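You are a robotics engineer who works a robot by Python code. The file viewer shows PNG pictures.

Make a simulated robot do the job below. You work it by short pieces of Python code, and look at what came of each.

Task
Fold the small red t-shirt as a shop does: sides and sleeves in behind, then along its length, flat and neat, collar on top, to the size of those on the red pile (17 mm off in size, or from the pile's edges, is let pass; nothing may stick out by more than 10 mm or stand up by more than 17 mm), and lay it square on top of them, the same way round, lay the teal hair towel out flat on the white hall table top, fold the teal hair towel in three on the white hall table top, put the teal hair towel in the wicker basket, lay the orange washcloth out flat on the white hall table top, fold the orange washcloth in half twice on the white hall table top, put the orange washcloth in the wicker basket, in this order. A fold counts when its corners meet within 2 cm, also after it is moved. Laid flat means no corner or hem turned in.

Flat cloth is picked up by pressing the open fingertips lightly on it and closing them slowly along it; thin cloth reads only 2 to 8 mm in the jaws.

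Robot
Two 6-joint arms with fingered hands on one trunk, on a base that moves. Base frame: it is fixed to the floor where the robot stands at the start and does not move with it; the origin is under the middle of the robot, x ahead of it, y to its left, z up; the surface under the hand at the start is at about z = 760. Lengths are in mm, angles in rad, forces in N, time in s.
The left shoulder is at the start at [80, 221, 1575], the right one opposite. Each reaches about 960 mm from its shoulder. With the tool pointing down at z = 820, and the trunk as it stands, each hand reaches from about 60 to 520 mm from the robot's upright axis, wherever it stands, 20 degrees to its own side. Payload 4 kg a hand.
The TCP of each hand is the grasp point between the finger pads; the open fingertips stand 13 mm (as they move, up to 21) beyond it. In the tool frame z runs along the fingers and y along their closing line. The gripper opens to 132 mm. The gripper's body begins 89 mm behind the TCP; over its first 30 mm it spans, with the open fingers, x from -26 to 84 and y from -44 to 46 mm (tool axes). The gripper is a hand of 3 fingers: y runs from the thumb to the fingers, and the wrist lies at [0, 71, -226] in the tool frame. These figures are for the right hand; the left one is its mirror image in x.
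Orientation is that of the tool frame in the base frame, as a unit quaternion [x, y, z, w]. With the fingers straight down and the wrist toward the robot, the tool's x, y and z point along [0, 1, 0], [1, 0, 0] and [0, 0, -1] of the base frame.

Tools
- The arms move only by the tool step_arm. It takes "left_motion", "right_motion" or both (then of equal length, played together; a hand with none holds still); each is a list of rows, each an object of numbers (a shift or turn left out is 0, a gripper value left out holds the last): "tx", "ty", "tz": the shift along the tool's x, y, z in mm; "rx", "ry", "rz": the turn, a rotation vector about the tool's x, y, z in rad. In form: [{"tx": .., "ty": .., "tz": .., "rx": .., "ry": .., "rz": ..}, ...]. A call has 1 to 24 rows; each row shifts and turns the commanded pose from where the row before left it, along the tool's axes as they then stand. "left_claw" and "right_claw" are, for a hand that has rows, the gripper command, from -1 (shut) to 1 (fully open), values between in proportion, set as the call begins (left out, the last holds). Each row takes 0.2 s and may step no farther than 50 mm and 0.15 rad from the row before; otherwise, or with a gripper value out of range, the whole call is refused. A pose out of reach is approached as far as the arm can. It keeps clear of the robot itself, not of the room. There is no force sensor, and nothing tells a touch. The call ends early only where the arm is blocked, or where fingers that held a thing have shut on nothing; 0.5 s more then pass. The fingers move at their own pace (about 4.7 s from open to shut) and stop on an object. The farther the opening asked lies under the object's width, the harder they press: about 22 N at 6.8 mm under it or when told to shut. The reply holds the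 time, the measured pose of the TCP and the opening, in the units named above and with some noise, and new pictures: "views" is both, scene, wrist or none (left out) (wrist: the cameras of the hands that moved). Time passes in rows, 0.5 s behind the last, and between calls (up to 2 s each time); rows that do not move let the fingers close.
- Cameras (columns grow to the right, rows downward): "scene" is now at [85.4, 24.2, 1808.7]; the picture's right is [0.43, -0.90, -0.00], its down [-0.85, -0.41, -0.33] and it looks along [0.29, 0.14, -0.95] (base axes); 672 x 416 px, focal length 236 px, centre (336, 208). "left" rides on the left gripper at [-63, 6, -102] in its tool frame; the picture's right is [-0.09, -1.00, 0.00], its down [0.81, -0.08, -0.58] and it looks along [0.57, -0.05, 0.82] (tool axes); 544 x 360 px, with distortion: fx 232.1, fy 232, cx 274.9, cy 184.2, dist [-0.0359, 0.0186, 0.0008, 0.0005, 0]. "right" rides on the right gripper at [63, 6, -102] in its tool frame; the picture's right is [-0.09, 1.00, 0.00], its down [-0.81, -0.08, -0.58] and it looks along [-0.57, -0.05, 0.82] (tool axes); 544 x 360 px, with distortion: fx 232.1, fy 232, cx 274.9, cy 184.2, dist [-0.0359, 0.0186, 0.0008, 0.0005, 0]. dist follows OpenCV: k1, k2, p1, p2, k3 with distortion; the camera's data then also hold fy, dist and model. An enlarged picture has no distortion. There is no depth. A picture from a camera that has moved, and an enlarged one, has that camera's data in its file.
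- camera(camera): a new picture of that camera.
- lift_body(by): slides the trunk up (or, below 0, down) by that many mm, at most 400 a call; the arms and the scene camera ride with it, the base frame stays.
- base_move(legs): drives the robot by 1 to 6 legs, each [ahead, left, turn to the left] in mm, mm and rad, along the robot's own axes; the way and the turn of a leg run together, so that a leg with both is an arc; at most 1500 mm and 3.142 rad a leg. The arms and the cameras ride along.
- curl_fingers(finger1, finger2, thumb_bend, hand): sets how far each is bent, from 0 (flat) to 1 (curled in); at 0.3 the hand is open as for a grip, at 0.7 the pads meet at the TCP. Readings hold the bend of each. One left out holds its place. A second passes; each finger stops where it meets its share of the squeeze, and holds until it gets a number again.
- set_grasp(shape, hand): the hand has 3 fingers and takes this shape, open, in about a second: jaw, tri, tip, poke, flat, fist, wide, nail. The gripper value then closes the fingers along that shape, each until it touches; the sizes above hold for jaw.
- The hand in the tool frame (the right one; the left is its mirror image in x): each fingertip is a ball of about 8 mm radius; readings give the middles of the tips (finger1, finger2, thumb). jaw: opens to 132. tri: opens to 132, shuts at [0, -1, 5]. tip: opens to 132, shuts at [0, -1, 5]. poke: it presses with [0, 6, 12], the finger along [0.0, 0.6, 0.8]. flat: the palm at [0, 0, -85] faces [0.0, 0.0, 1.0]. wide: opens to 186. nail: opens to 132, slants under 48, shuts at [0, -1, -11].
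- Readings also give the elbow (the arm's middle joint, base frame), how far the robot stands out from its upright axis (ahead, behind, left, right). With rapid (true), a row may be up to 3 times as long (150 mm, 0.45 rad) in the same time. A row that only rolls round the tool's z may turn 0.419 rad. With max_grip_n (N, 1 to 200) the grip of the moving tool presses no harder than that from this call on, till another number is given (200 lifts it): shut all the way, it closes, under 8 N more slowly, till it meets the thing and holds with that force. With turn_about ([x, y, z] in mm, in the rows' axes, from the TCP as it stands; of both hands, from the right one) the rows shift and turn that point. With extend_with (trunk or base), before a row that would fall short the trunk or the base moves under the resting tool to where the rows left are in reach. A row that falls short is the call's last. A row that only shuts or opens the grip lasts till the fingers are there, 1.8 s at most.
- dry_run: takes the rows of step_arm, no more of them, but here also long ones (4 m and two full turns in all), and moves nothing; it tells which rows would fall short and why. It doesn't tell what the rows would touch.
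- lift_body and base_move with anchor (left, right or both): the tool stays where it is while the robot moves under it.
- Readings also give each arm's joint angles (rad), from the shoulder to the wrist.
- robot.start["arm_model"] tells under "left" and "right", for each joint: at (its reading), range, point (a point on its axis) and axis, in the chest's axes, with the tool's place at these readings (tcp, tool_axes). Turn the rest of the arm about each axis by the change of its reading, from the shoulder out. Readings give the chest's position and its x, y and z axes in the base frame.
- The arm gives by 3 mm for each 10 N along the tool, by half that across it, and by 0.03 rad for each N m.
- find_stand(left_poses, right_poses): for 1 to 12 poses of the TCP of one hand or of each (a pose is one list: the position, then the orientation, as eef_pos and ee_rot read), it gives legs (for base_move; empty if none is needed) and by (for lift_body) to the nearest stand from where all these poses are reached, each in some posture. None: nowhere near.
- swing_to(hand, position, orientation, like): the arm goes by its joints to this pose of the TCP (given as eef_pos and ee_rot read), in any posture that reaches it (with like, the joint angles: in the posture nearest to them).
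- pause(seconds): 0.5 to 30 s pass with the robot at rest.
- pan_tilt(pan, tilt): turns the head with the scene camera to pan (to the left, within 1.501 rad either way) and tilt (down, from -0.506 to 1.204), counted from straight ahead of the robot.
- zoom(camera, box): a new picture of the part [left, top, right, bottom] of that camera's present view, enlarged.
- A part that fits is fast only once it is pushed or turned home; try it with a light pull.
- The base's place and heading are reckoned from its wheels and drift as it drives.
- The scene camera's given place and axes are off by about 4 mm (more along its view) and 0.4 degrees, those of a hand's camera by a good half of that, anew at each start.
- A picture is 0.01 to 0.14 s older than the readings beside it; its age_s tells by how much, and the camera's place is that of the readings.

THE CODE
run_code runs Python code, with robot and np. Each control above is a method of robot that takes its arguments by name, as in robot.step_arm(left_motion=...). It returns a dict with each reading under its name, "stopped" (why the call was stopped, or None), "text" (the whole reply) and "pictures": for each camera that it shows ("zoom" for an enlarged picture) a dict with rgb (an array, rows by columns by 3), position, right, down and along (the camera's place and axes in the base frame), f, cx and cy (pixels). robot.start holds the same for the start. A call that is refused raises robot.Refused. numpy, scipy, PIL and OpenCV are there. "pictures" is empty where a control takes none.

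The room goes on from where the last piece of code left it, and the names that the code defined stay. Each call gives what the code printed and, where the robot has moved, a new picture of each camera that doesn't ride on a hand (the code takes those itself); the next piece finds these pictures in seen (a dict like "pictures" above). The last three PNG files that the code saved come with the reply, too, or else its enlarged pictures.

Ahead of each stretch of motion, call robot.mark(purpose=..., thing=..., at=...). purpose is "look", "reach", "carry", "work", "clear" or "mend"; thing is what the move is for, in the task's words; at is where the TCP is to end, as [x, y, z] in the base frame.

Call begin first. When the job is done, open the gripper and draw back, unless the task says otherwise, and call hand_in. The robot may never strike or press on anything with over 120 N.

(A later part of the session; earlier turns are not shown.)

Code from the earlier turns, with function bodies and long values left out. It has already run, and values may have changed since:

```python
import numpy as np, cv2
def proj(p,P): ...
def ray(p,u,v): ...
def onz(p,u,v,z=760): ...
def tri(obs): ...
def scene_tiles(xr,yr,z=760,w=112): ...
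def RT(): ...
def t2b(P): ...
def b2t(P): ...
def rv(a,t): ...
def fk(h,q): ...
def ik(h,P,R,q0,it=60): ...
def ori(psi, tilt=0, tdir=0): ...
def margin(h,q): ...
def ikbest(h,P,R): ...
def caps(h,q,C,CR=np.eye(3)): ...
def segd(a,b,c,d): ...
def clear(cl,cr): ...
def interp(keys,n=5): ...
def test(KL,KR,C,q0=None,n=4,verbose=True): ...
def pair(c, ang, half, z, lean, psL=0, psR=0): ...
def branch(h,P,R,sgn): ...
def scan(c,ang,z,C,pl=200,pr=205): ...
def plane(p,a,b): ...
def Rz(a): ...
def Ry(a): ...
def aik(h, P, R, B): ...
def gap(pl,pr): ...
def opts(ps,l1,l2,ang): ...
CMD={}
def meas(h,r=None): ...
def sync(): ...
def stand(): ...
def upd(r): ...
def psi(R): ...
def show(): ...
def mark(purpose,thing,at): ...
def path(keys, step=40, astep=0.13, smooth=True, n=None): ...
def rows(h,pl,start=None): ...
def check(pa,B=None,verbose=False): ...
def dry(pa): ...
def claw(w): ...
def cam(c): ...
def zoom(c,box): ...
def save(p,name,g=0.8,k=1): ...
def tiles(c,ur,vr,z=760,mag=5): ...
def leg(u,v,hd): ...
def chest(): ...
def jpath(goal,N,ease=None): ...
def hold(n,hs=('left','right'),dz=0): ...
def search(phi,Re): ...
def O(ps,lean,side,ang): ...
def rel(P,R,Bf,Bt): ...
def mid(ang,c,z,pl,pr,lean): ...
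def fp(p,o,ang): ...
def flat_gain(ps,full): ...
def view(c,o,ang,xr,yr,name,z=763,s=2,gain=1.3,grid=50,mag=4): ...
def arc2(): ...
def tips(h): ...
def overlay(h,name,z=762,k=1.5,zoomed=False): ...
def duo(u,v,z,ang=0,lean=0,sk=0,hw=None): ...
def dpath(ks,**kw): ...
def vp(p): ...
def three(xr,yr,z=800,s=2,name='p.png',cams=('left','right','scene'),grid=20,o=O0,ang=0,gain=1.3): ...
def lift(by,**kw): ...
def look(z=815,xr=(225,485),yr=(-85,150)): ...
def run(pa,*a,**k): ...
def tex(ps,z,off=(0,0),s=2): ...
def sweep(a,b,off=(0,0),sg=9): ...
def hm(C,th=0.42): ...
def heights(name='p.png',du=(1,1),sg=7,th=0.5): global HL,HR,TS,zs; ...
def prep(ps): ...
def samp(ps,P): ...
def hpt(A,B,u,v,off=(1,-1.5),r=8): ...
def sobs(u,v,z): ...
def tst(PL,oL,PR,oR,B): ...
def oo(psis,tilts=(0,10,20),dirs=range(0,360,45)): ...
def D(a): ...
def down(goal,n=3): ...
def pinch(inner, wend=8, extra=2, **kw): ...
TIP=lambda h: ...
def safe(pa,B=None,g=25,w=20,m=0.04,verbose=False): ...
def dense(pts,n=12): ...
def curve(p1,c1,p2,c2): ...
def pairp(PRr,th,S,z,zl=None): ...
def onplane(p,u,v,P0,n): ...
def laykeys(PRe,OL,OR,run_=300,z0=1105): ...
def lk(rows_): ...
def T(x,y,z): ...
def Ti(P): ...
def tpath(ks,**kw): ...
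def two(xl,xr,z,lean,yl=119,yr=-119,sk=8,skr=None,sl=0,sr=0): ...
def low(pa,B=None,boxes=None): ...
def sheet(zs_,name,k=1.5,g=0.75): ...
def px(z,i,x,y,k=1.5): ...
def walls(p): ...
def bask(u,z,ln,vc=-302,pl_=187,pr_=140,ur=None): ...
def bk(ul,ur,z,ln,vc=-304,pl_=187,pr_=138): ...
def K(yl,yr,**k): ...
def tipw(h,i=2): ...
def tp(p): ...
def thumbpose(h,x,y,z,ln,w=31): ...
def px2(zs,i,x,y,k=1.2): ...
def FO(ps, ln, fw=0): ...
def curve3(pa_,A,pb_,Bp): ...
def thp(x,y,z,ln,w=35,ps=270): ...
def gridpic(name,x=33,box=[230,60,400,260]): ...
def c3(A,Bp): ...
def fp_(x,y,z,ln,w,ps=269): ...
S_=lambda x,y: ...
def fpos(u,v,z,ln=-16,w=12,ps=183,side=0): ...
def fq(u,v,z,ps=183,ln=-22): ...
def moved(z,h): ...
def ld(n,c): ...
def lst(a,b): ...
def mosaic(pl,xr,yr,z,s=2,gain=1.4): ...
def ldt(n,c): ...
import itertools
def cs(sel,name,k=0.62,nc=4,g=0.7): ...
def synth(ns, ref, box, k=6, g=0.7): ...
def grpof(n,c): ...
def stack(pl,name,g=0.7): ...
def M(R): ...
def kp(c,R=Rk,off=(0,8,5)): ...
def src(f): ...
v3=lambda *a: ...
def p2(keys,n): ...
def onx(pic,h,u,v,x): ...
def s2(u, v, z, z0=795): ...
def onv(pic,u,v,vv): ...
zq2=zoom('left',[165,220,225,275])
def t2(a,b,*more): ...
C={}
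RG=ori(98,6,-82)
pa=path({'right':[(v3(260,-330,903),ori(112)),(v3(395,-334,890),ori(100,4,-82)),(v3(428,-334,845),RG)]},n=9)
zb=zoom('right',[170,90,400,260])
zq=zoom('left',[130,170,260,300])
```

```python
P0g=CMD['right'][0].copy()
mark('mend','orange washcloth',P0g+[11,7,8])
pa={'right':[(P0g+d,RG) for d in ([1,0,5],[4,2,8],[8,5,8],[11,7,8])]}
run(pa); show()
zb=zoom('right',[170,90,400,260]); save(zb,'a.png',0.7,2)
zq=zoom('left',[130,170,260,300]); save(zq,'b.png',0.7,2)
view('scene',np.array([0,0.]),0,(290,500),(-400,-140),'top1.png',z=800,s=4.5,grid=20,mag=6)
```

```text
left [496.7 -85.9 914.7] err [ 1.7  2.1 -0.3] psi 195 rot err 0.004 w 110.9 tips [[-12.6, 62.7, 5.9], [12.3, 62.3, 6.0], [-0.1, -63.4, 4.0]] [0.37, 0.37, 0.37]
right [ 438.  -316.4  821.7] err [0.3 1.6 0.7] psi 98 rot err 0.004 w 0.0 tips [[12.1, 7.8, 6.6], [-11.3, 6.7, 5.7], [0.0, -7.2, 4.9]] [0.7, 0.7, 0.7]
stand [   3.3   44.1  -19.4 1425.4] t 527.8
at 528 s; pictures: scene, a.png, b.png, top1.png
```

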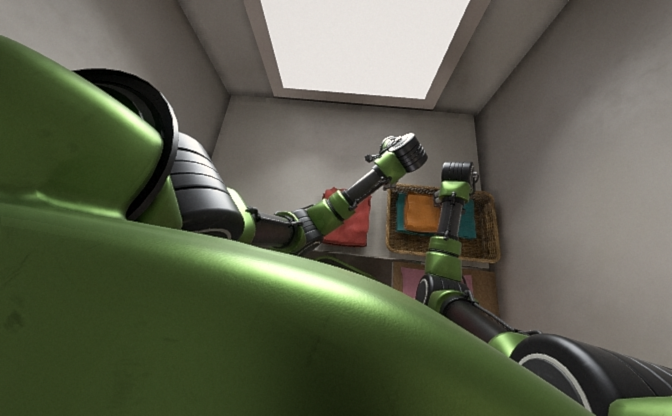

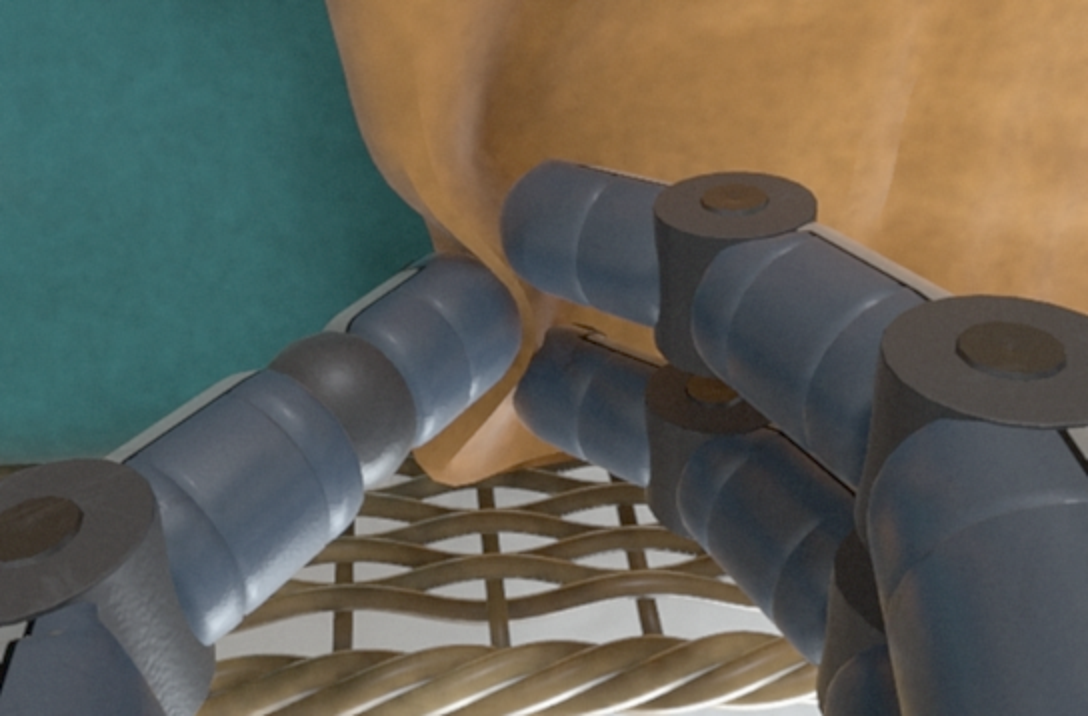

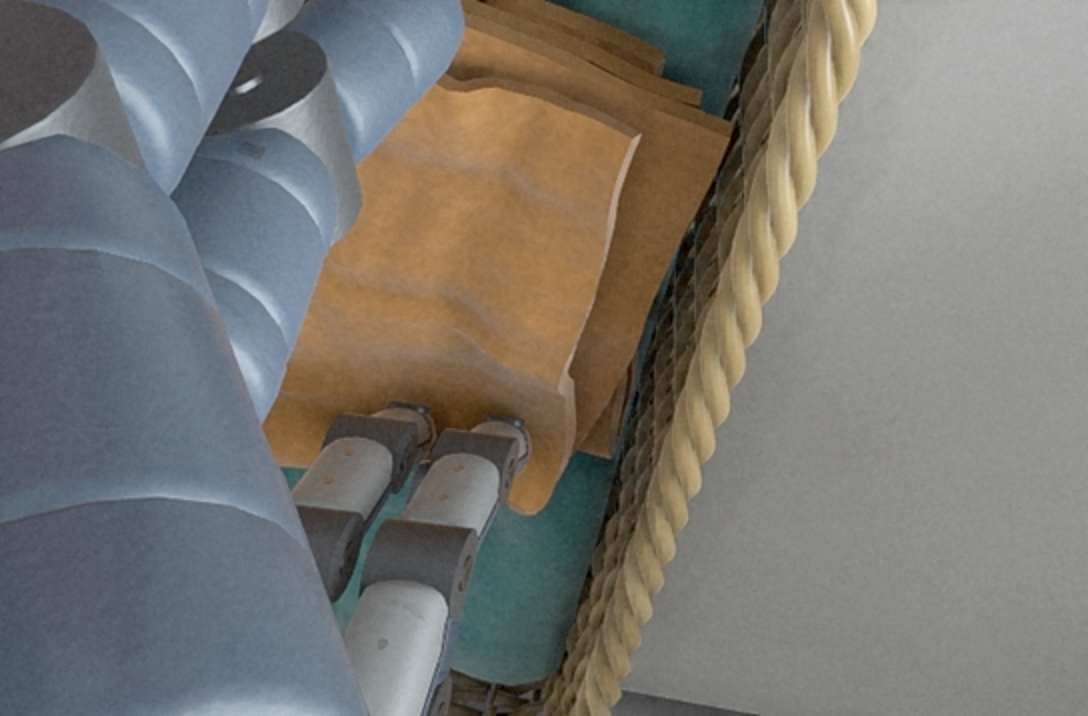

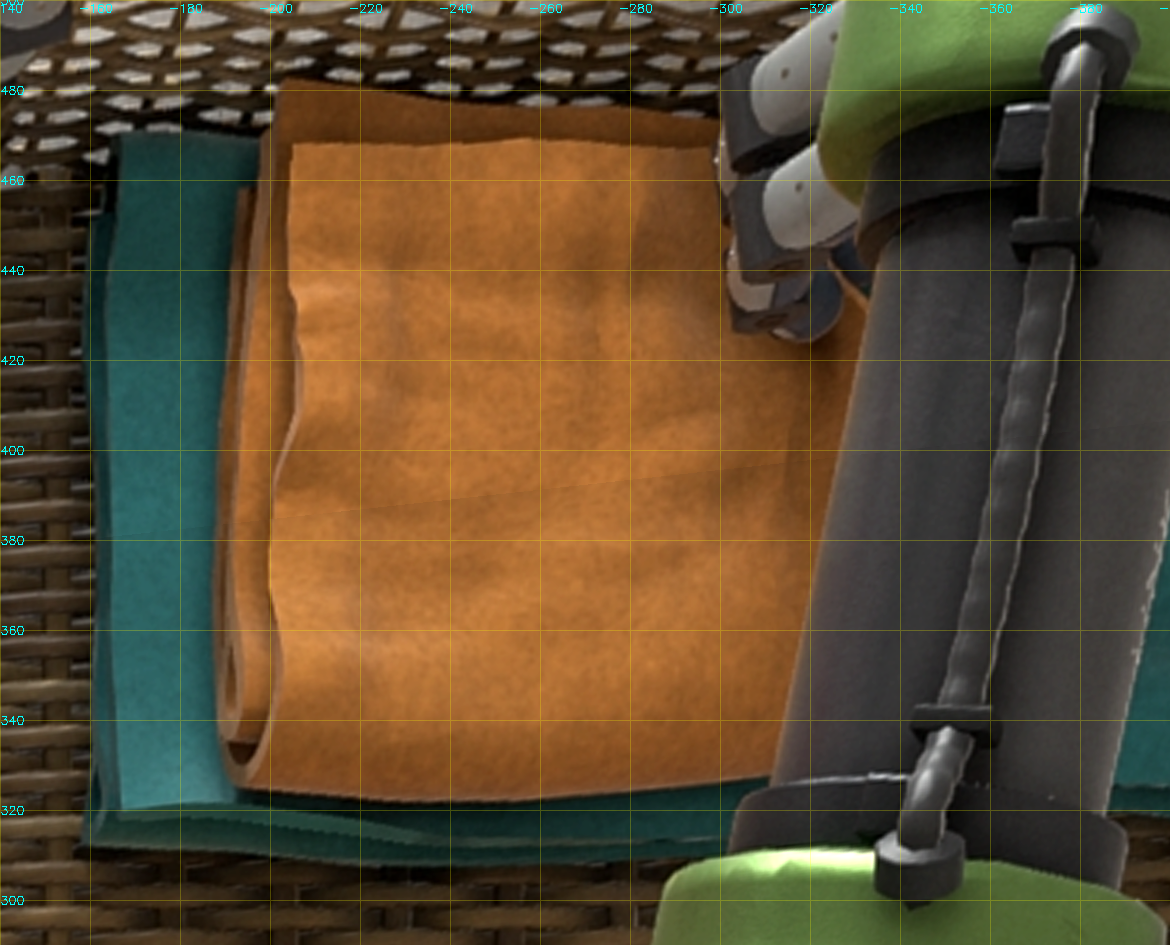

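```python
mark('mend','orange washcloth',P0g+[18,10,4])
pa={'right':[(P0g+d,RG) for d in ([15,9,8],[18,10,7],[18,10,4])]}
run(pa)
zq=zoom('left',[130,170,260,300]); save(zq,'a.png',0.7,2)
P1g=CMD['right'][0].copy(); dy=RG[:,1].copy(); dy[2]=0; dy/=np.linalg.norm(dy)
mark('clear','orange washcloth',P1g-dy*15+[0,0,35])
pa={'right':[(P1g-dy*2.8*(i+1),RG) for i in range(5)]+[(P1g-dy*16+[0,0,z],RG) for z in (6,18,35)]}
run(pa,R=34); show()
zb=zoom('right',[130,60,450,300]); save(zb,'c.png',0.7,2)
zq=zoom('left',[130,170,260,300]); save(zq,'b.png',0.7,2)
```

```text
left [496.6 -85.9 914.7] err [ 1.6  2.1 -0.3] psi 195 rot err 0.004 w 110.9 tips [[-12.6, 62.7, 5.9], [12.3, 62.3, 6.0], [-0.1, -63.4, 4.0]] [0.37, 0.37, 0.37]
right [ 447.  -328.6  852. ] err [0.1 2.2 0. ] psi 98 rot err 0.004 w 36.1 tips [[12.3, 24.3, 5.3], [-12.7, 24.9, 5.2], [0.0, -26.8, 4.3]] [0.6, 0.6, 0.59]
stand [   3.3   44.1  -19.4 1425.4] t 532.0
at 532 s; pictures: scene, a.png, c.png, b.png
```

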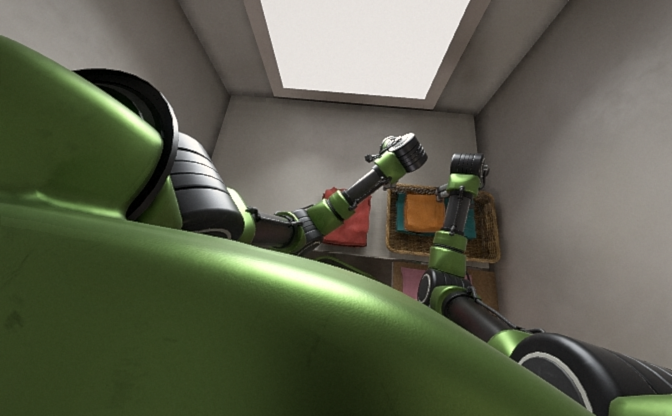

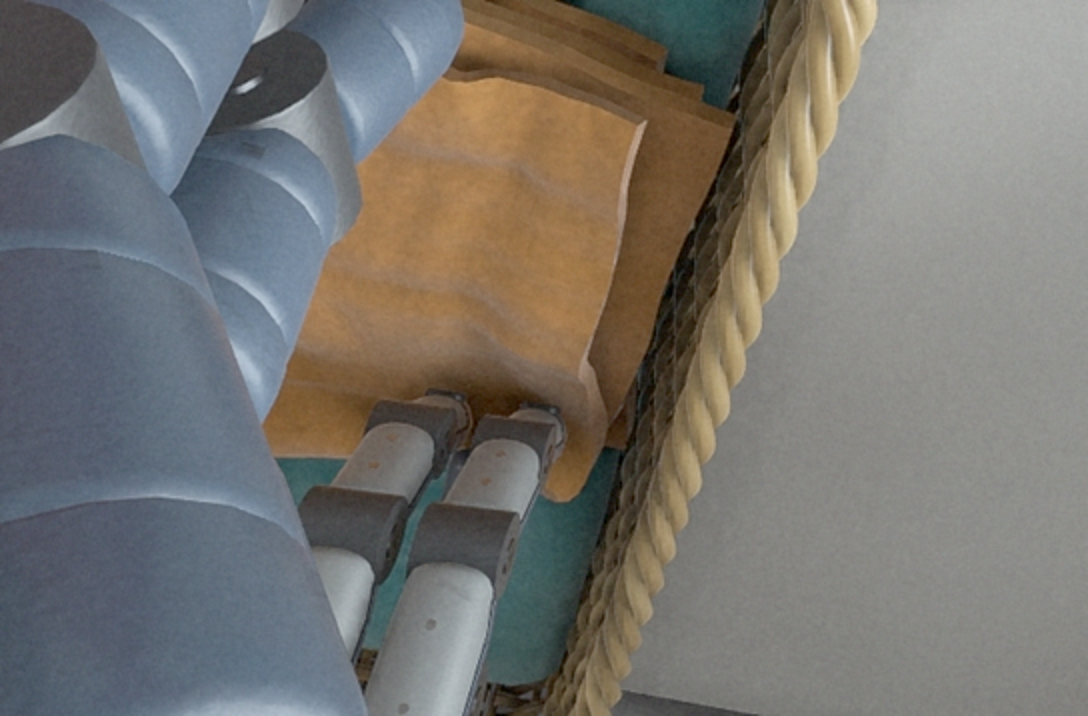

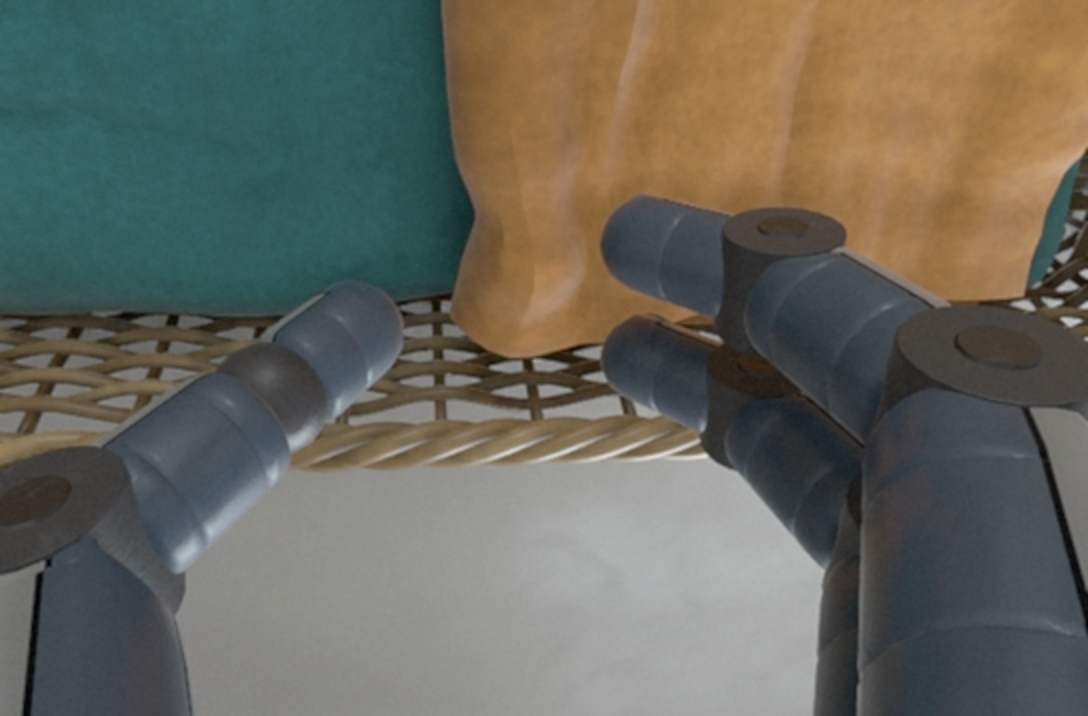

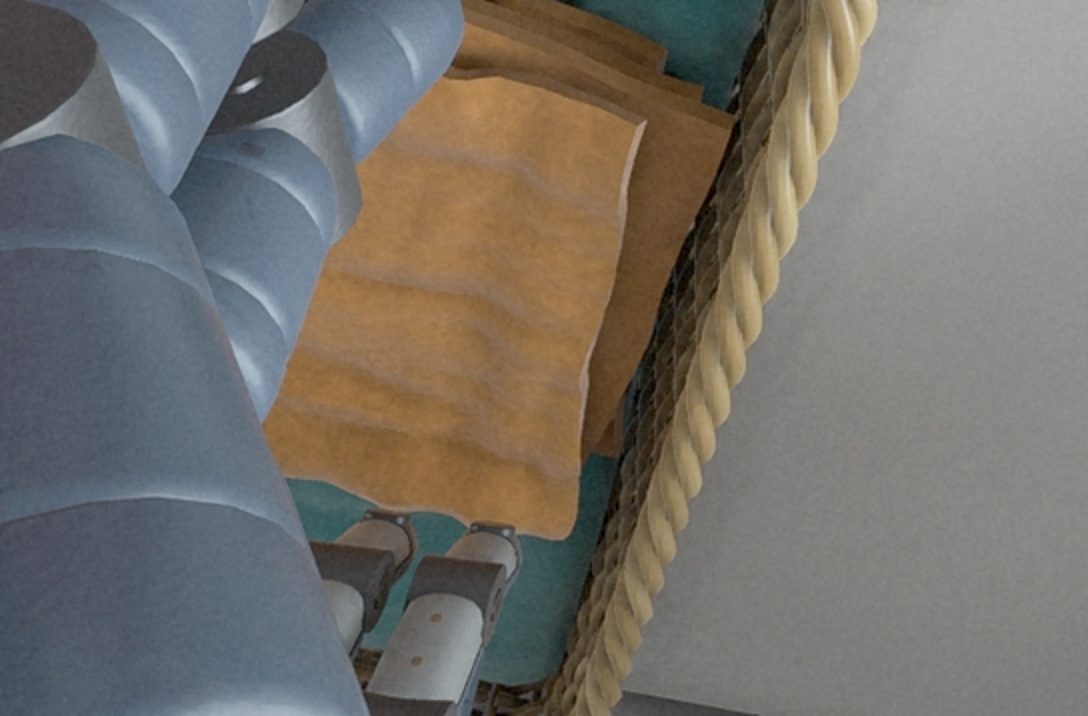

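```python
print(zb['position'])
for z in (806,814,822): print(z,[np.round(onz(zb,x/2,y/2,z)[:2],1) for x,y in [(443,0),(455,150),(472,215),(452,305),(470,338),(515,357),(580,345)]])
for z in (812,818,824,830): print('up sil',z,np.round(onz(zq,566/2,539/2,z),1))
for z in (796,800,804): print('low sil',z,np.round(onz(zq,614/2,457/2,z),1))
print(t2((zb,500,355),(zq,566,539)))
zq1=zoom('left',[190,165,240,205]); save(zq1,'a.png',0.7,2)
zq2=zoom('left',[165,220,225,275]); save(zq2,'b.png',0.7,2)
zb2=zoom('right',[250,130,330,200]); save(zb2,'c.png',0.7,2)
```

```text
[ 384.9 -341.9  953.1]
806 [array([ 400. , -336.8]), array([ 428.3, -334.3]), array([ 442.9, -330.3]), array([ 466. , -334.7]), array([ 475.6, -330.1]), array([ 481.6, -318.2]), array([ 478.2, -301.3])]
814 [array([ 399.2, -337.1]), array([ 426. , -334.7]), array([ 439.7, -330.9]), array([ 461.6, -335.1]), array([ 470.6, -330.7]), array([ 476.3, -319.5]), array([ 473.2, -303.5])]
822 [array([ 398.4, -337.3]), array([ 423.6, -335.1]), array([ 436.6, -331.6]), array([ 457.2, -335.5]), array([ 465.7, -331.4]), array([ 471.1, -320.8]), array([ 468.1, -305.8])]
up sil 812 [ 470.4 -339.3  812. ]
up sil 818 [ 470.5 -330.1  818. ]
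up sil 824 [ 470.6 -320.9  824. ]
up sil 830 [ 470.8 -311.8  830. ]
low sil 796 [ 476.3 -322.9  796. ]
low sil 800 [ 476.3 -317.5  800. ]
low sil 804 [ 476.2 -312.1  804. ]
(array([ 470.6, -324.3,  821.8]), array([0., 0.]))
at 532 s; pictures: a.png, b.png, c.png
```

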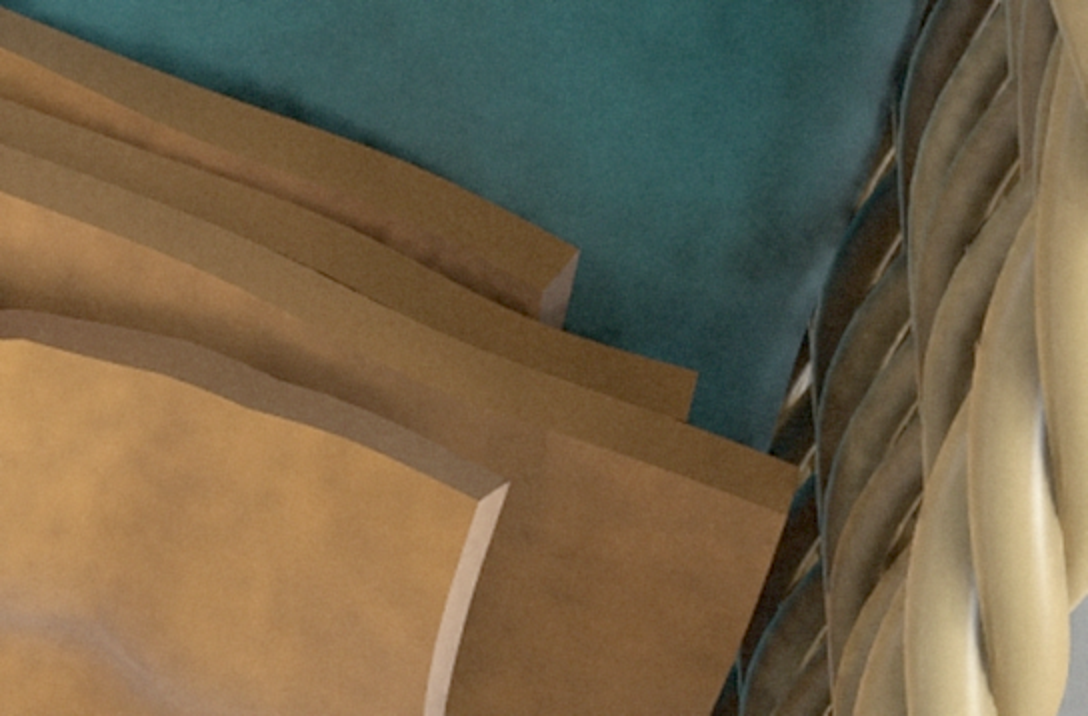

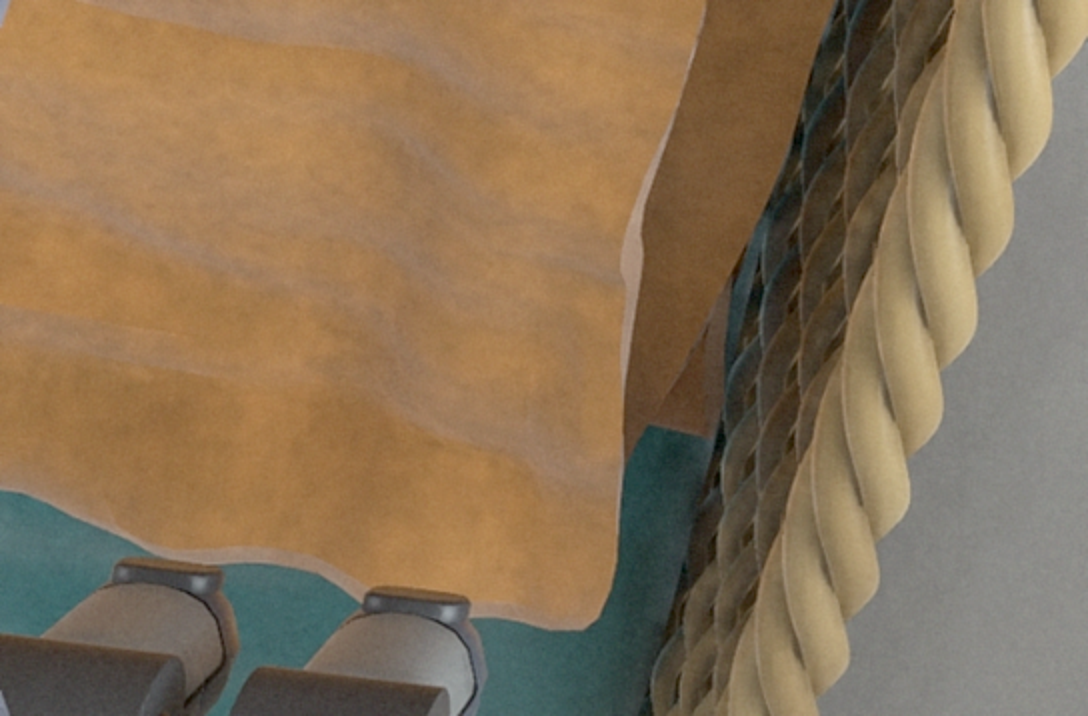

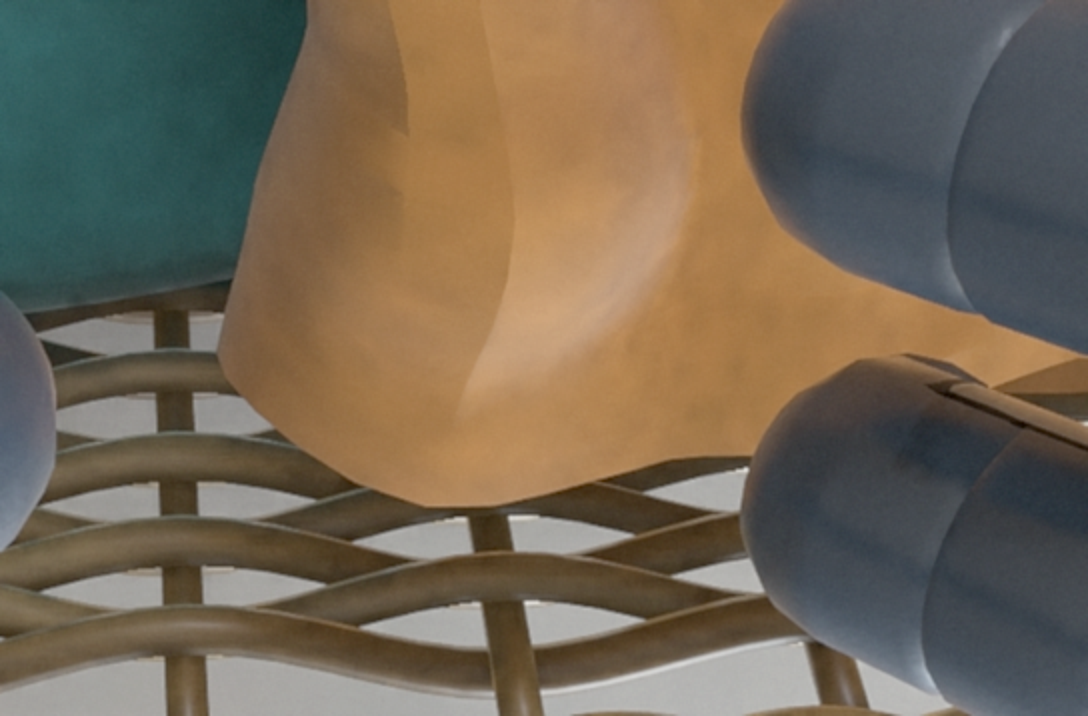

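```python
C2={}
for nm,(x,y) in dict(NL=(560,272),FL=(693,395),FR=(792,488),NR=(495,492)).items():
    C2[nm]=onz(zq1,x/2,y/2,C[nm][2]); print(nm,np.round(C2[nm],1),C[nm])
for a_,b_ in itertools.combinations(C2,2):
    d=C2[a_]-C2[b_]; print(a_,b_,round(np.hypot(*d[:2]),1),round(np.linalg.norm(d),1))
view('scene',np.array([0,0.]),0,(290,500),(-400,-140),'top1.png',z=800,s=4.5,grid=20,mag=6)
S=cam('scene'); c_=proj(S,v3(468,-197,800)); print(c_)
zs=zoom('scene',[c_[0]-16,c_[1]-10,c_[0]+16,c_[1]+10]); save(zs,'a.png',0.7,1.5)
```

```text
NL [ 461.3 -193.5  790.3] [ 461.8 -195.8  790.3]
FL [ 471.8 -196.5  795.3] [ 472.2 -199.9  795.3]
FR [ 479.6 -196.5  801.9] [ 478.3 -199.7  801.9]
NR [ 462.1 -196.   810.9] [ 460.3 -196.3  810.9]
NL FL 10.9 12.0
NL FR 18.5 21.9
NL NR 2.6 20.8
FL FR 7.8 10.2
FL NR 9.7 18.4
FR NR 17.5 19.7
[406.4 194.2]
at 532 s; pictures: top1.png, a.png
```

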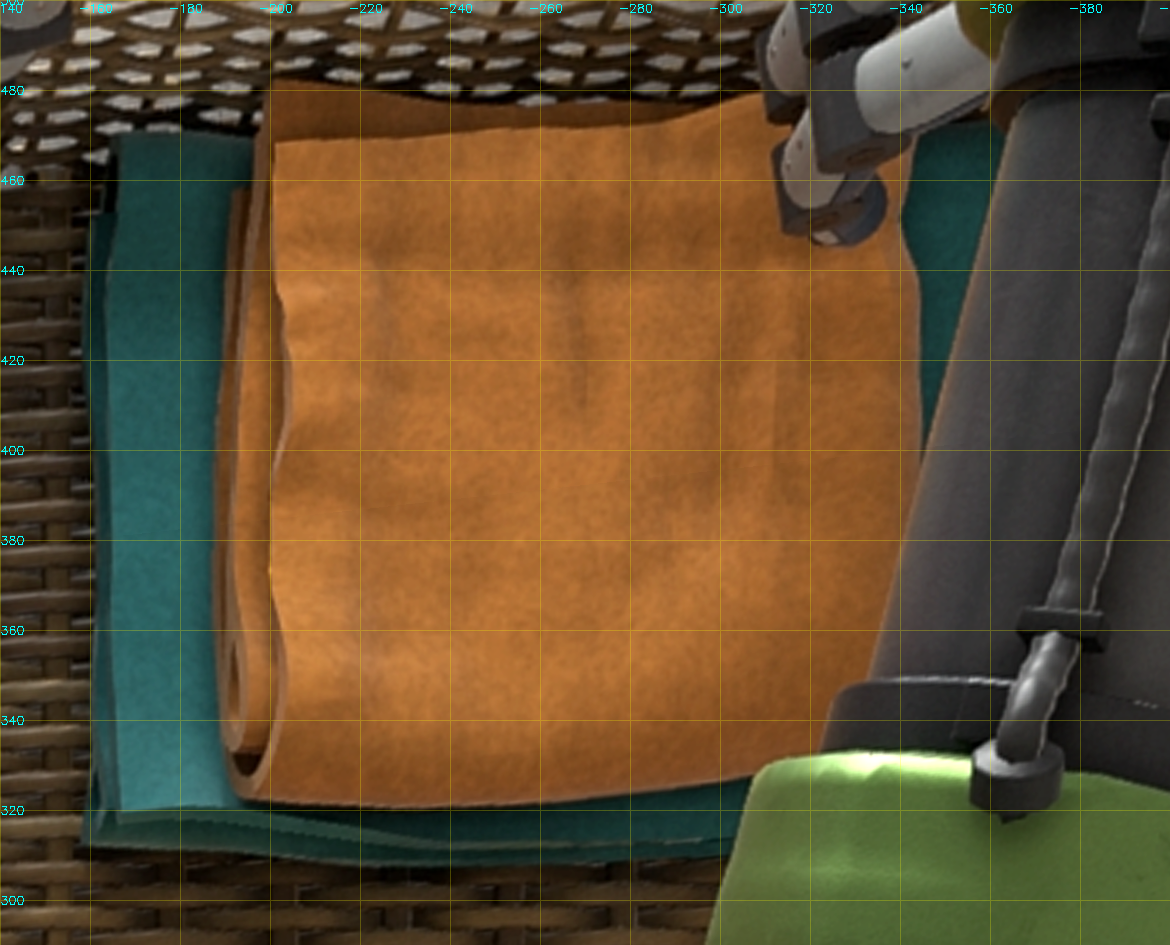

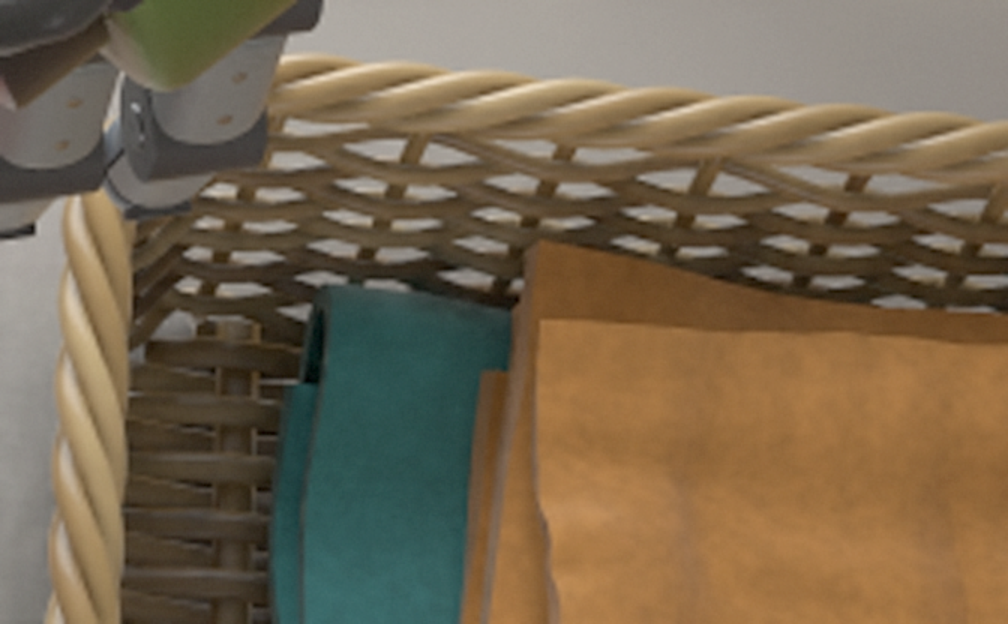

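```python
mark('clear','orange washcloth',v3(140,-305,900))
pa=p2({'right':[(v3(425,-330,892),ori(100,4,-82)),(v3(280,-325,912),ori(110)),(v3(140,-305,900),ori(120))],
       'left':[(v3(470,20,950),ori(198)),(v3(400,200,960),ori(205))]},9)
_=safe(pa); low(pa)
run(pa,L=132,R=100); show()
view('scene',np.array([0,0.]),0,(200,520),(-530,170),'top1.png',z=800,s=1.9,grid=50,mag=6)
pl_=cam('left'); save(pl_,'a.png',0.7,2)
```

```text
rows 9 margin L 0.09@8 R 0.13@8 gap 105@0 wall 135@0 jump 0.12 0.14
clear of table, pile, basket [174, 247, 82, 214, 150, 135]
left [401.  202.4 960.4] err [1.  2.4 0.4] psi 205 rot err 0.005 w 131.6 tips [[-12.0, 74.0, 4.8], [12.2, 73.3, 5.2], [0.1, -76.4, 3.6]] [0.3, 0.3, 0.26]
right [ 140.1 -303.4  900.7] err [0.1 1.6 0.7] psi 120 rot err 0.004 w 99.1 tips [[12.8, 57.1, 5.2], [-12.2, 57.3, 5.6], [0.7, -59.3, 3.9]] [0.4, 0.4, 0.4]
stand [   3.3   44.1  -19.4 1425.4] t 535.1
at 535 s; pictures: scene, top1.png, a.png
```

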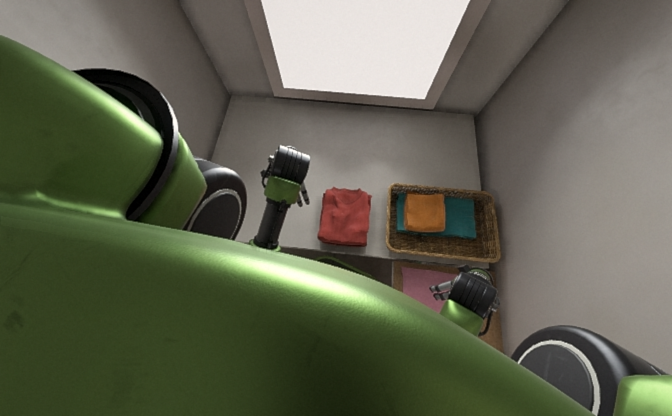

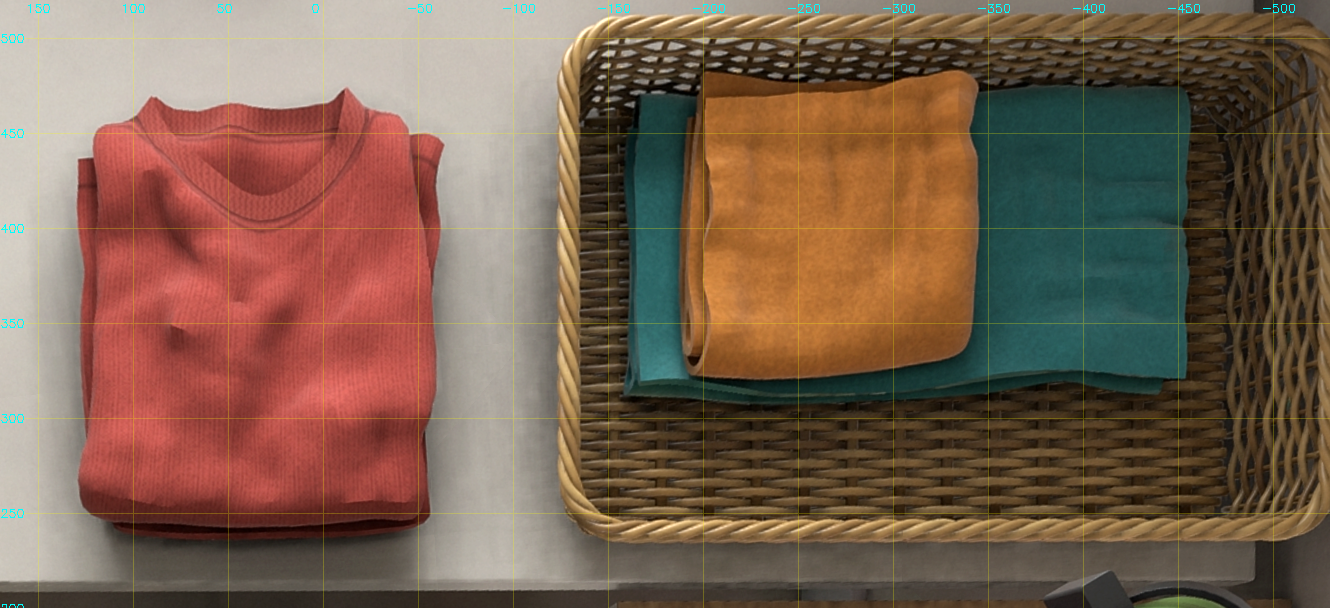

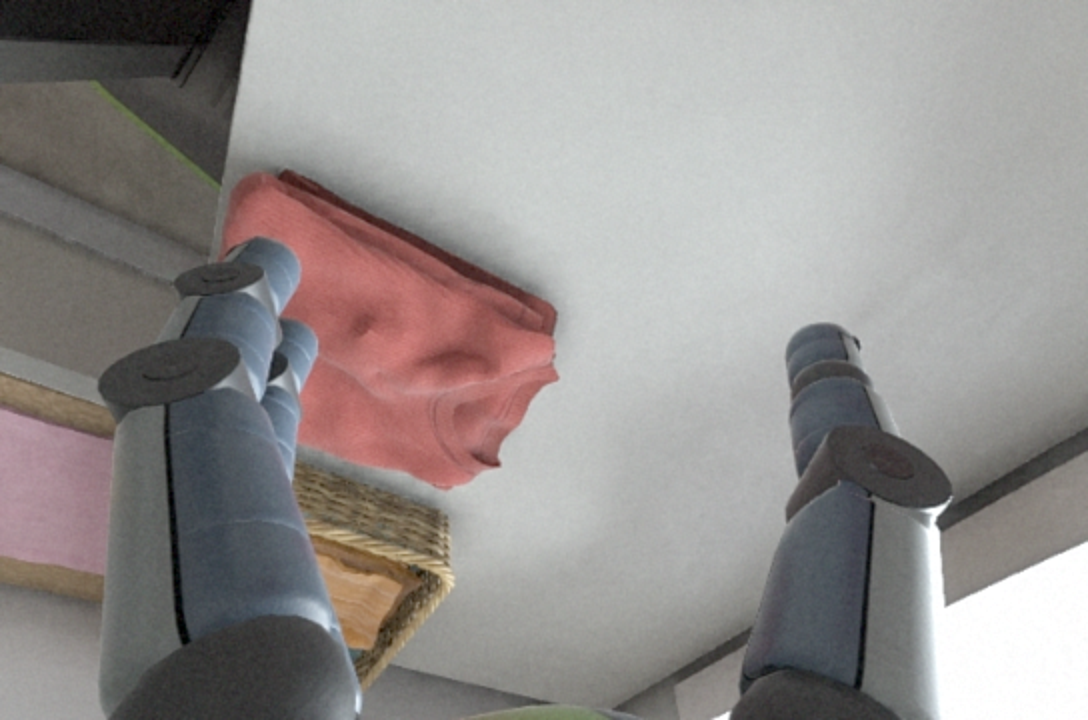

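Request:
hand_in()

```text
Handed in.
```

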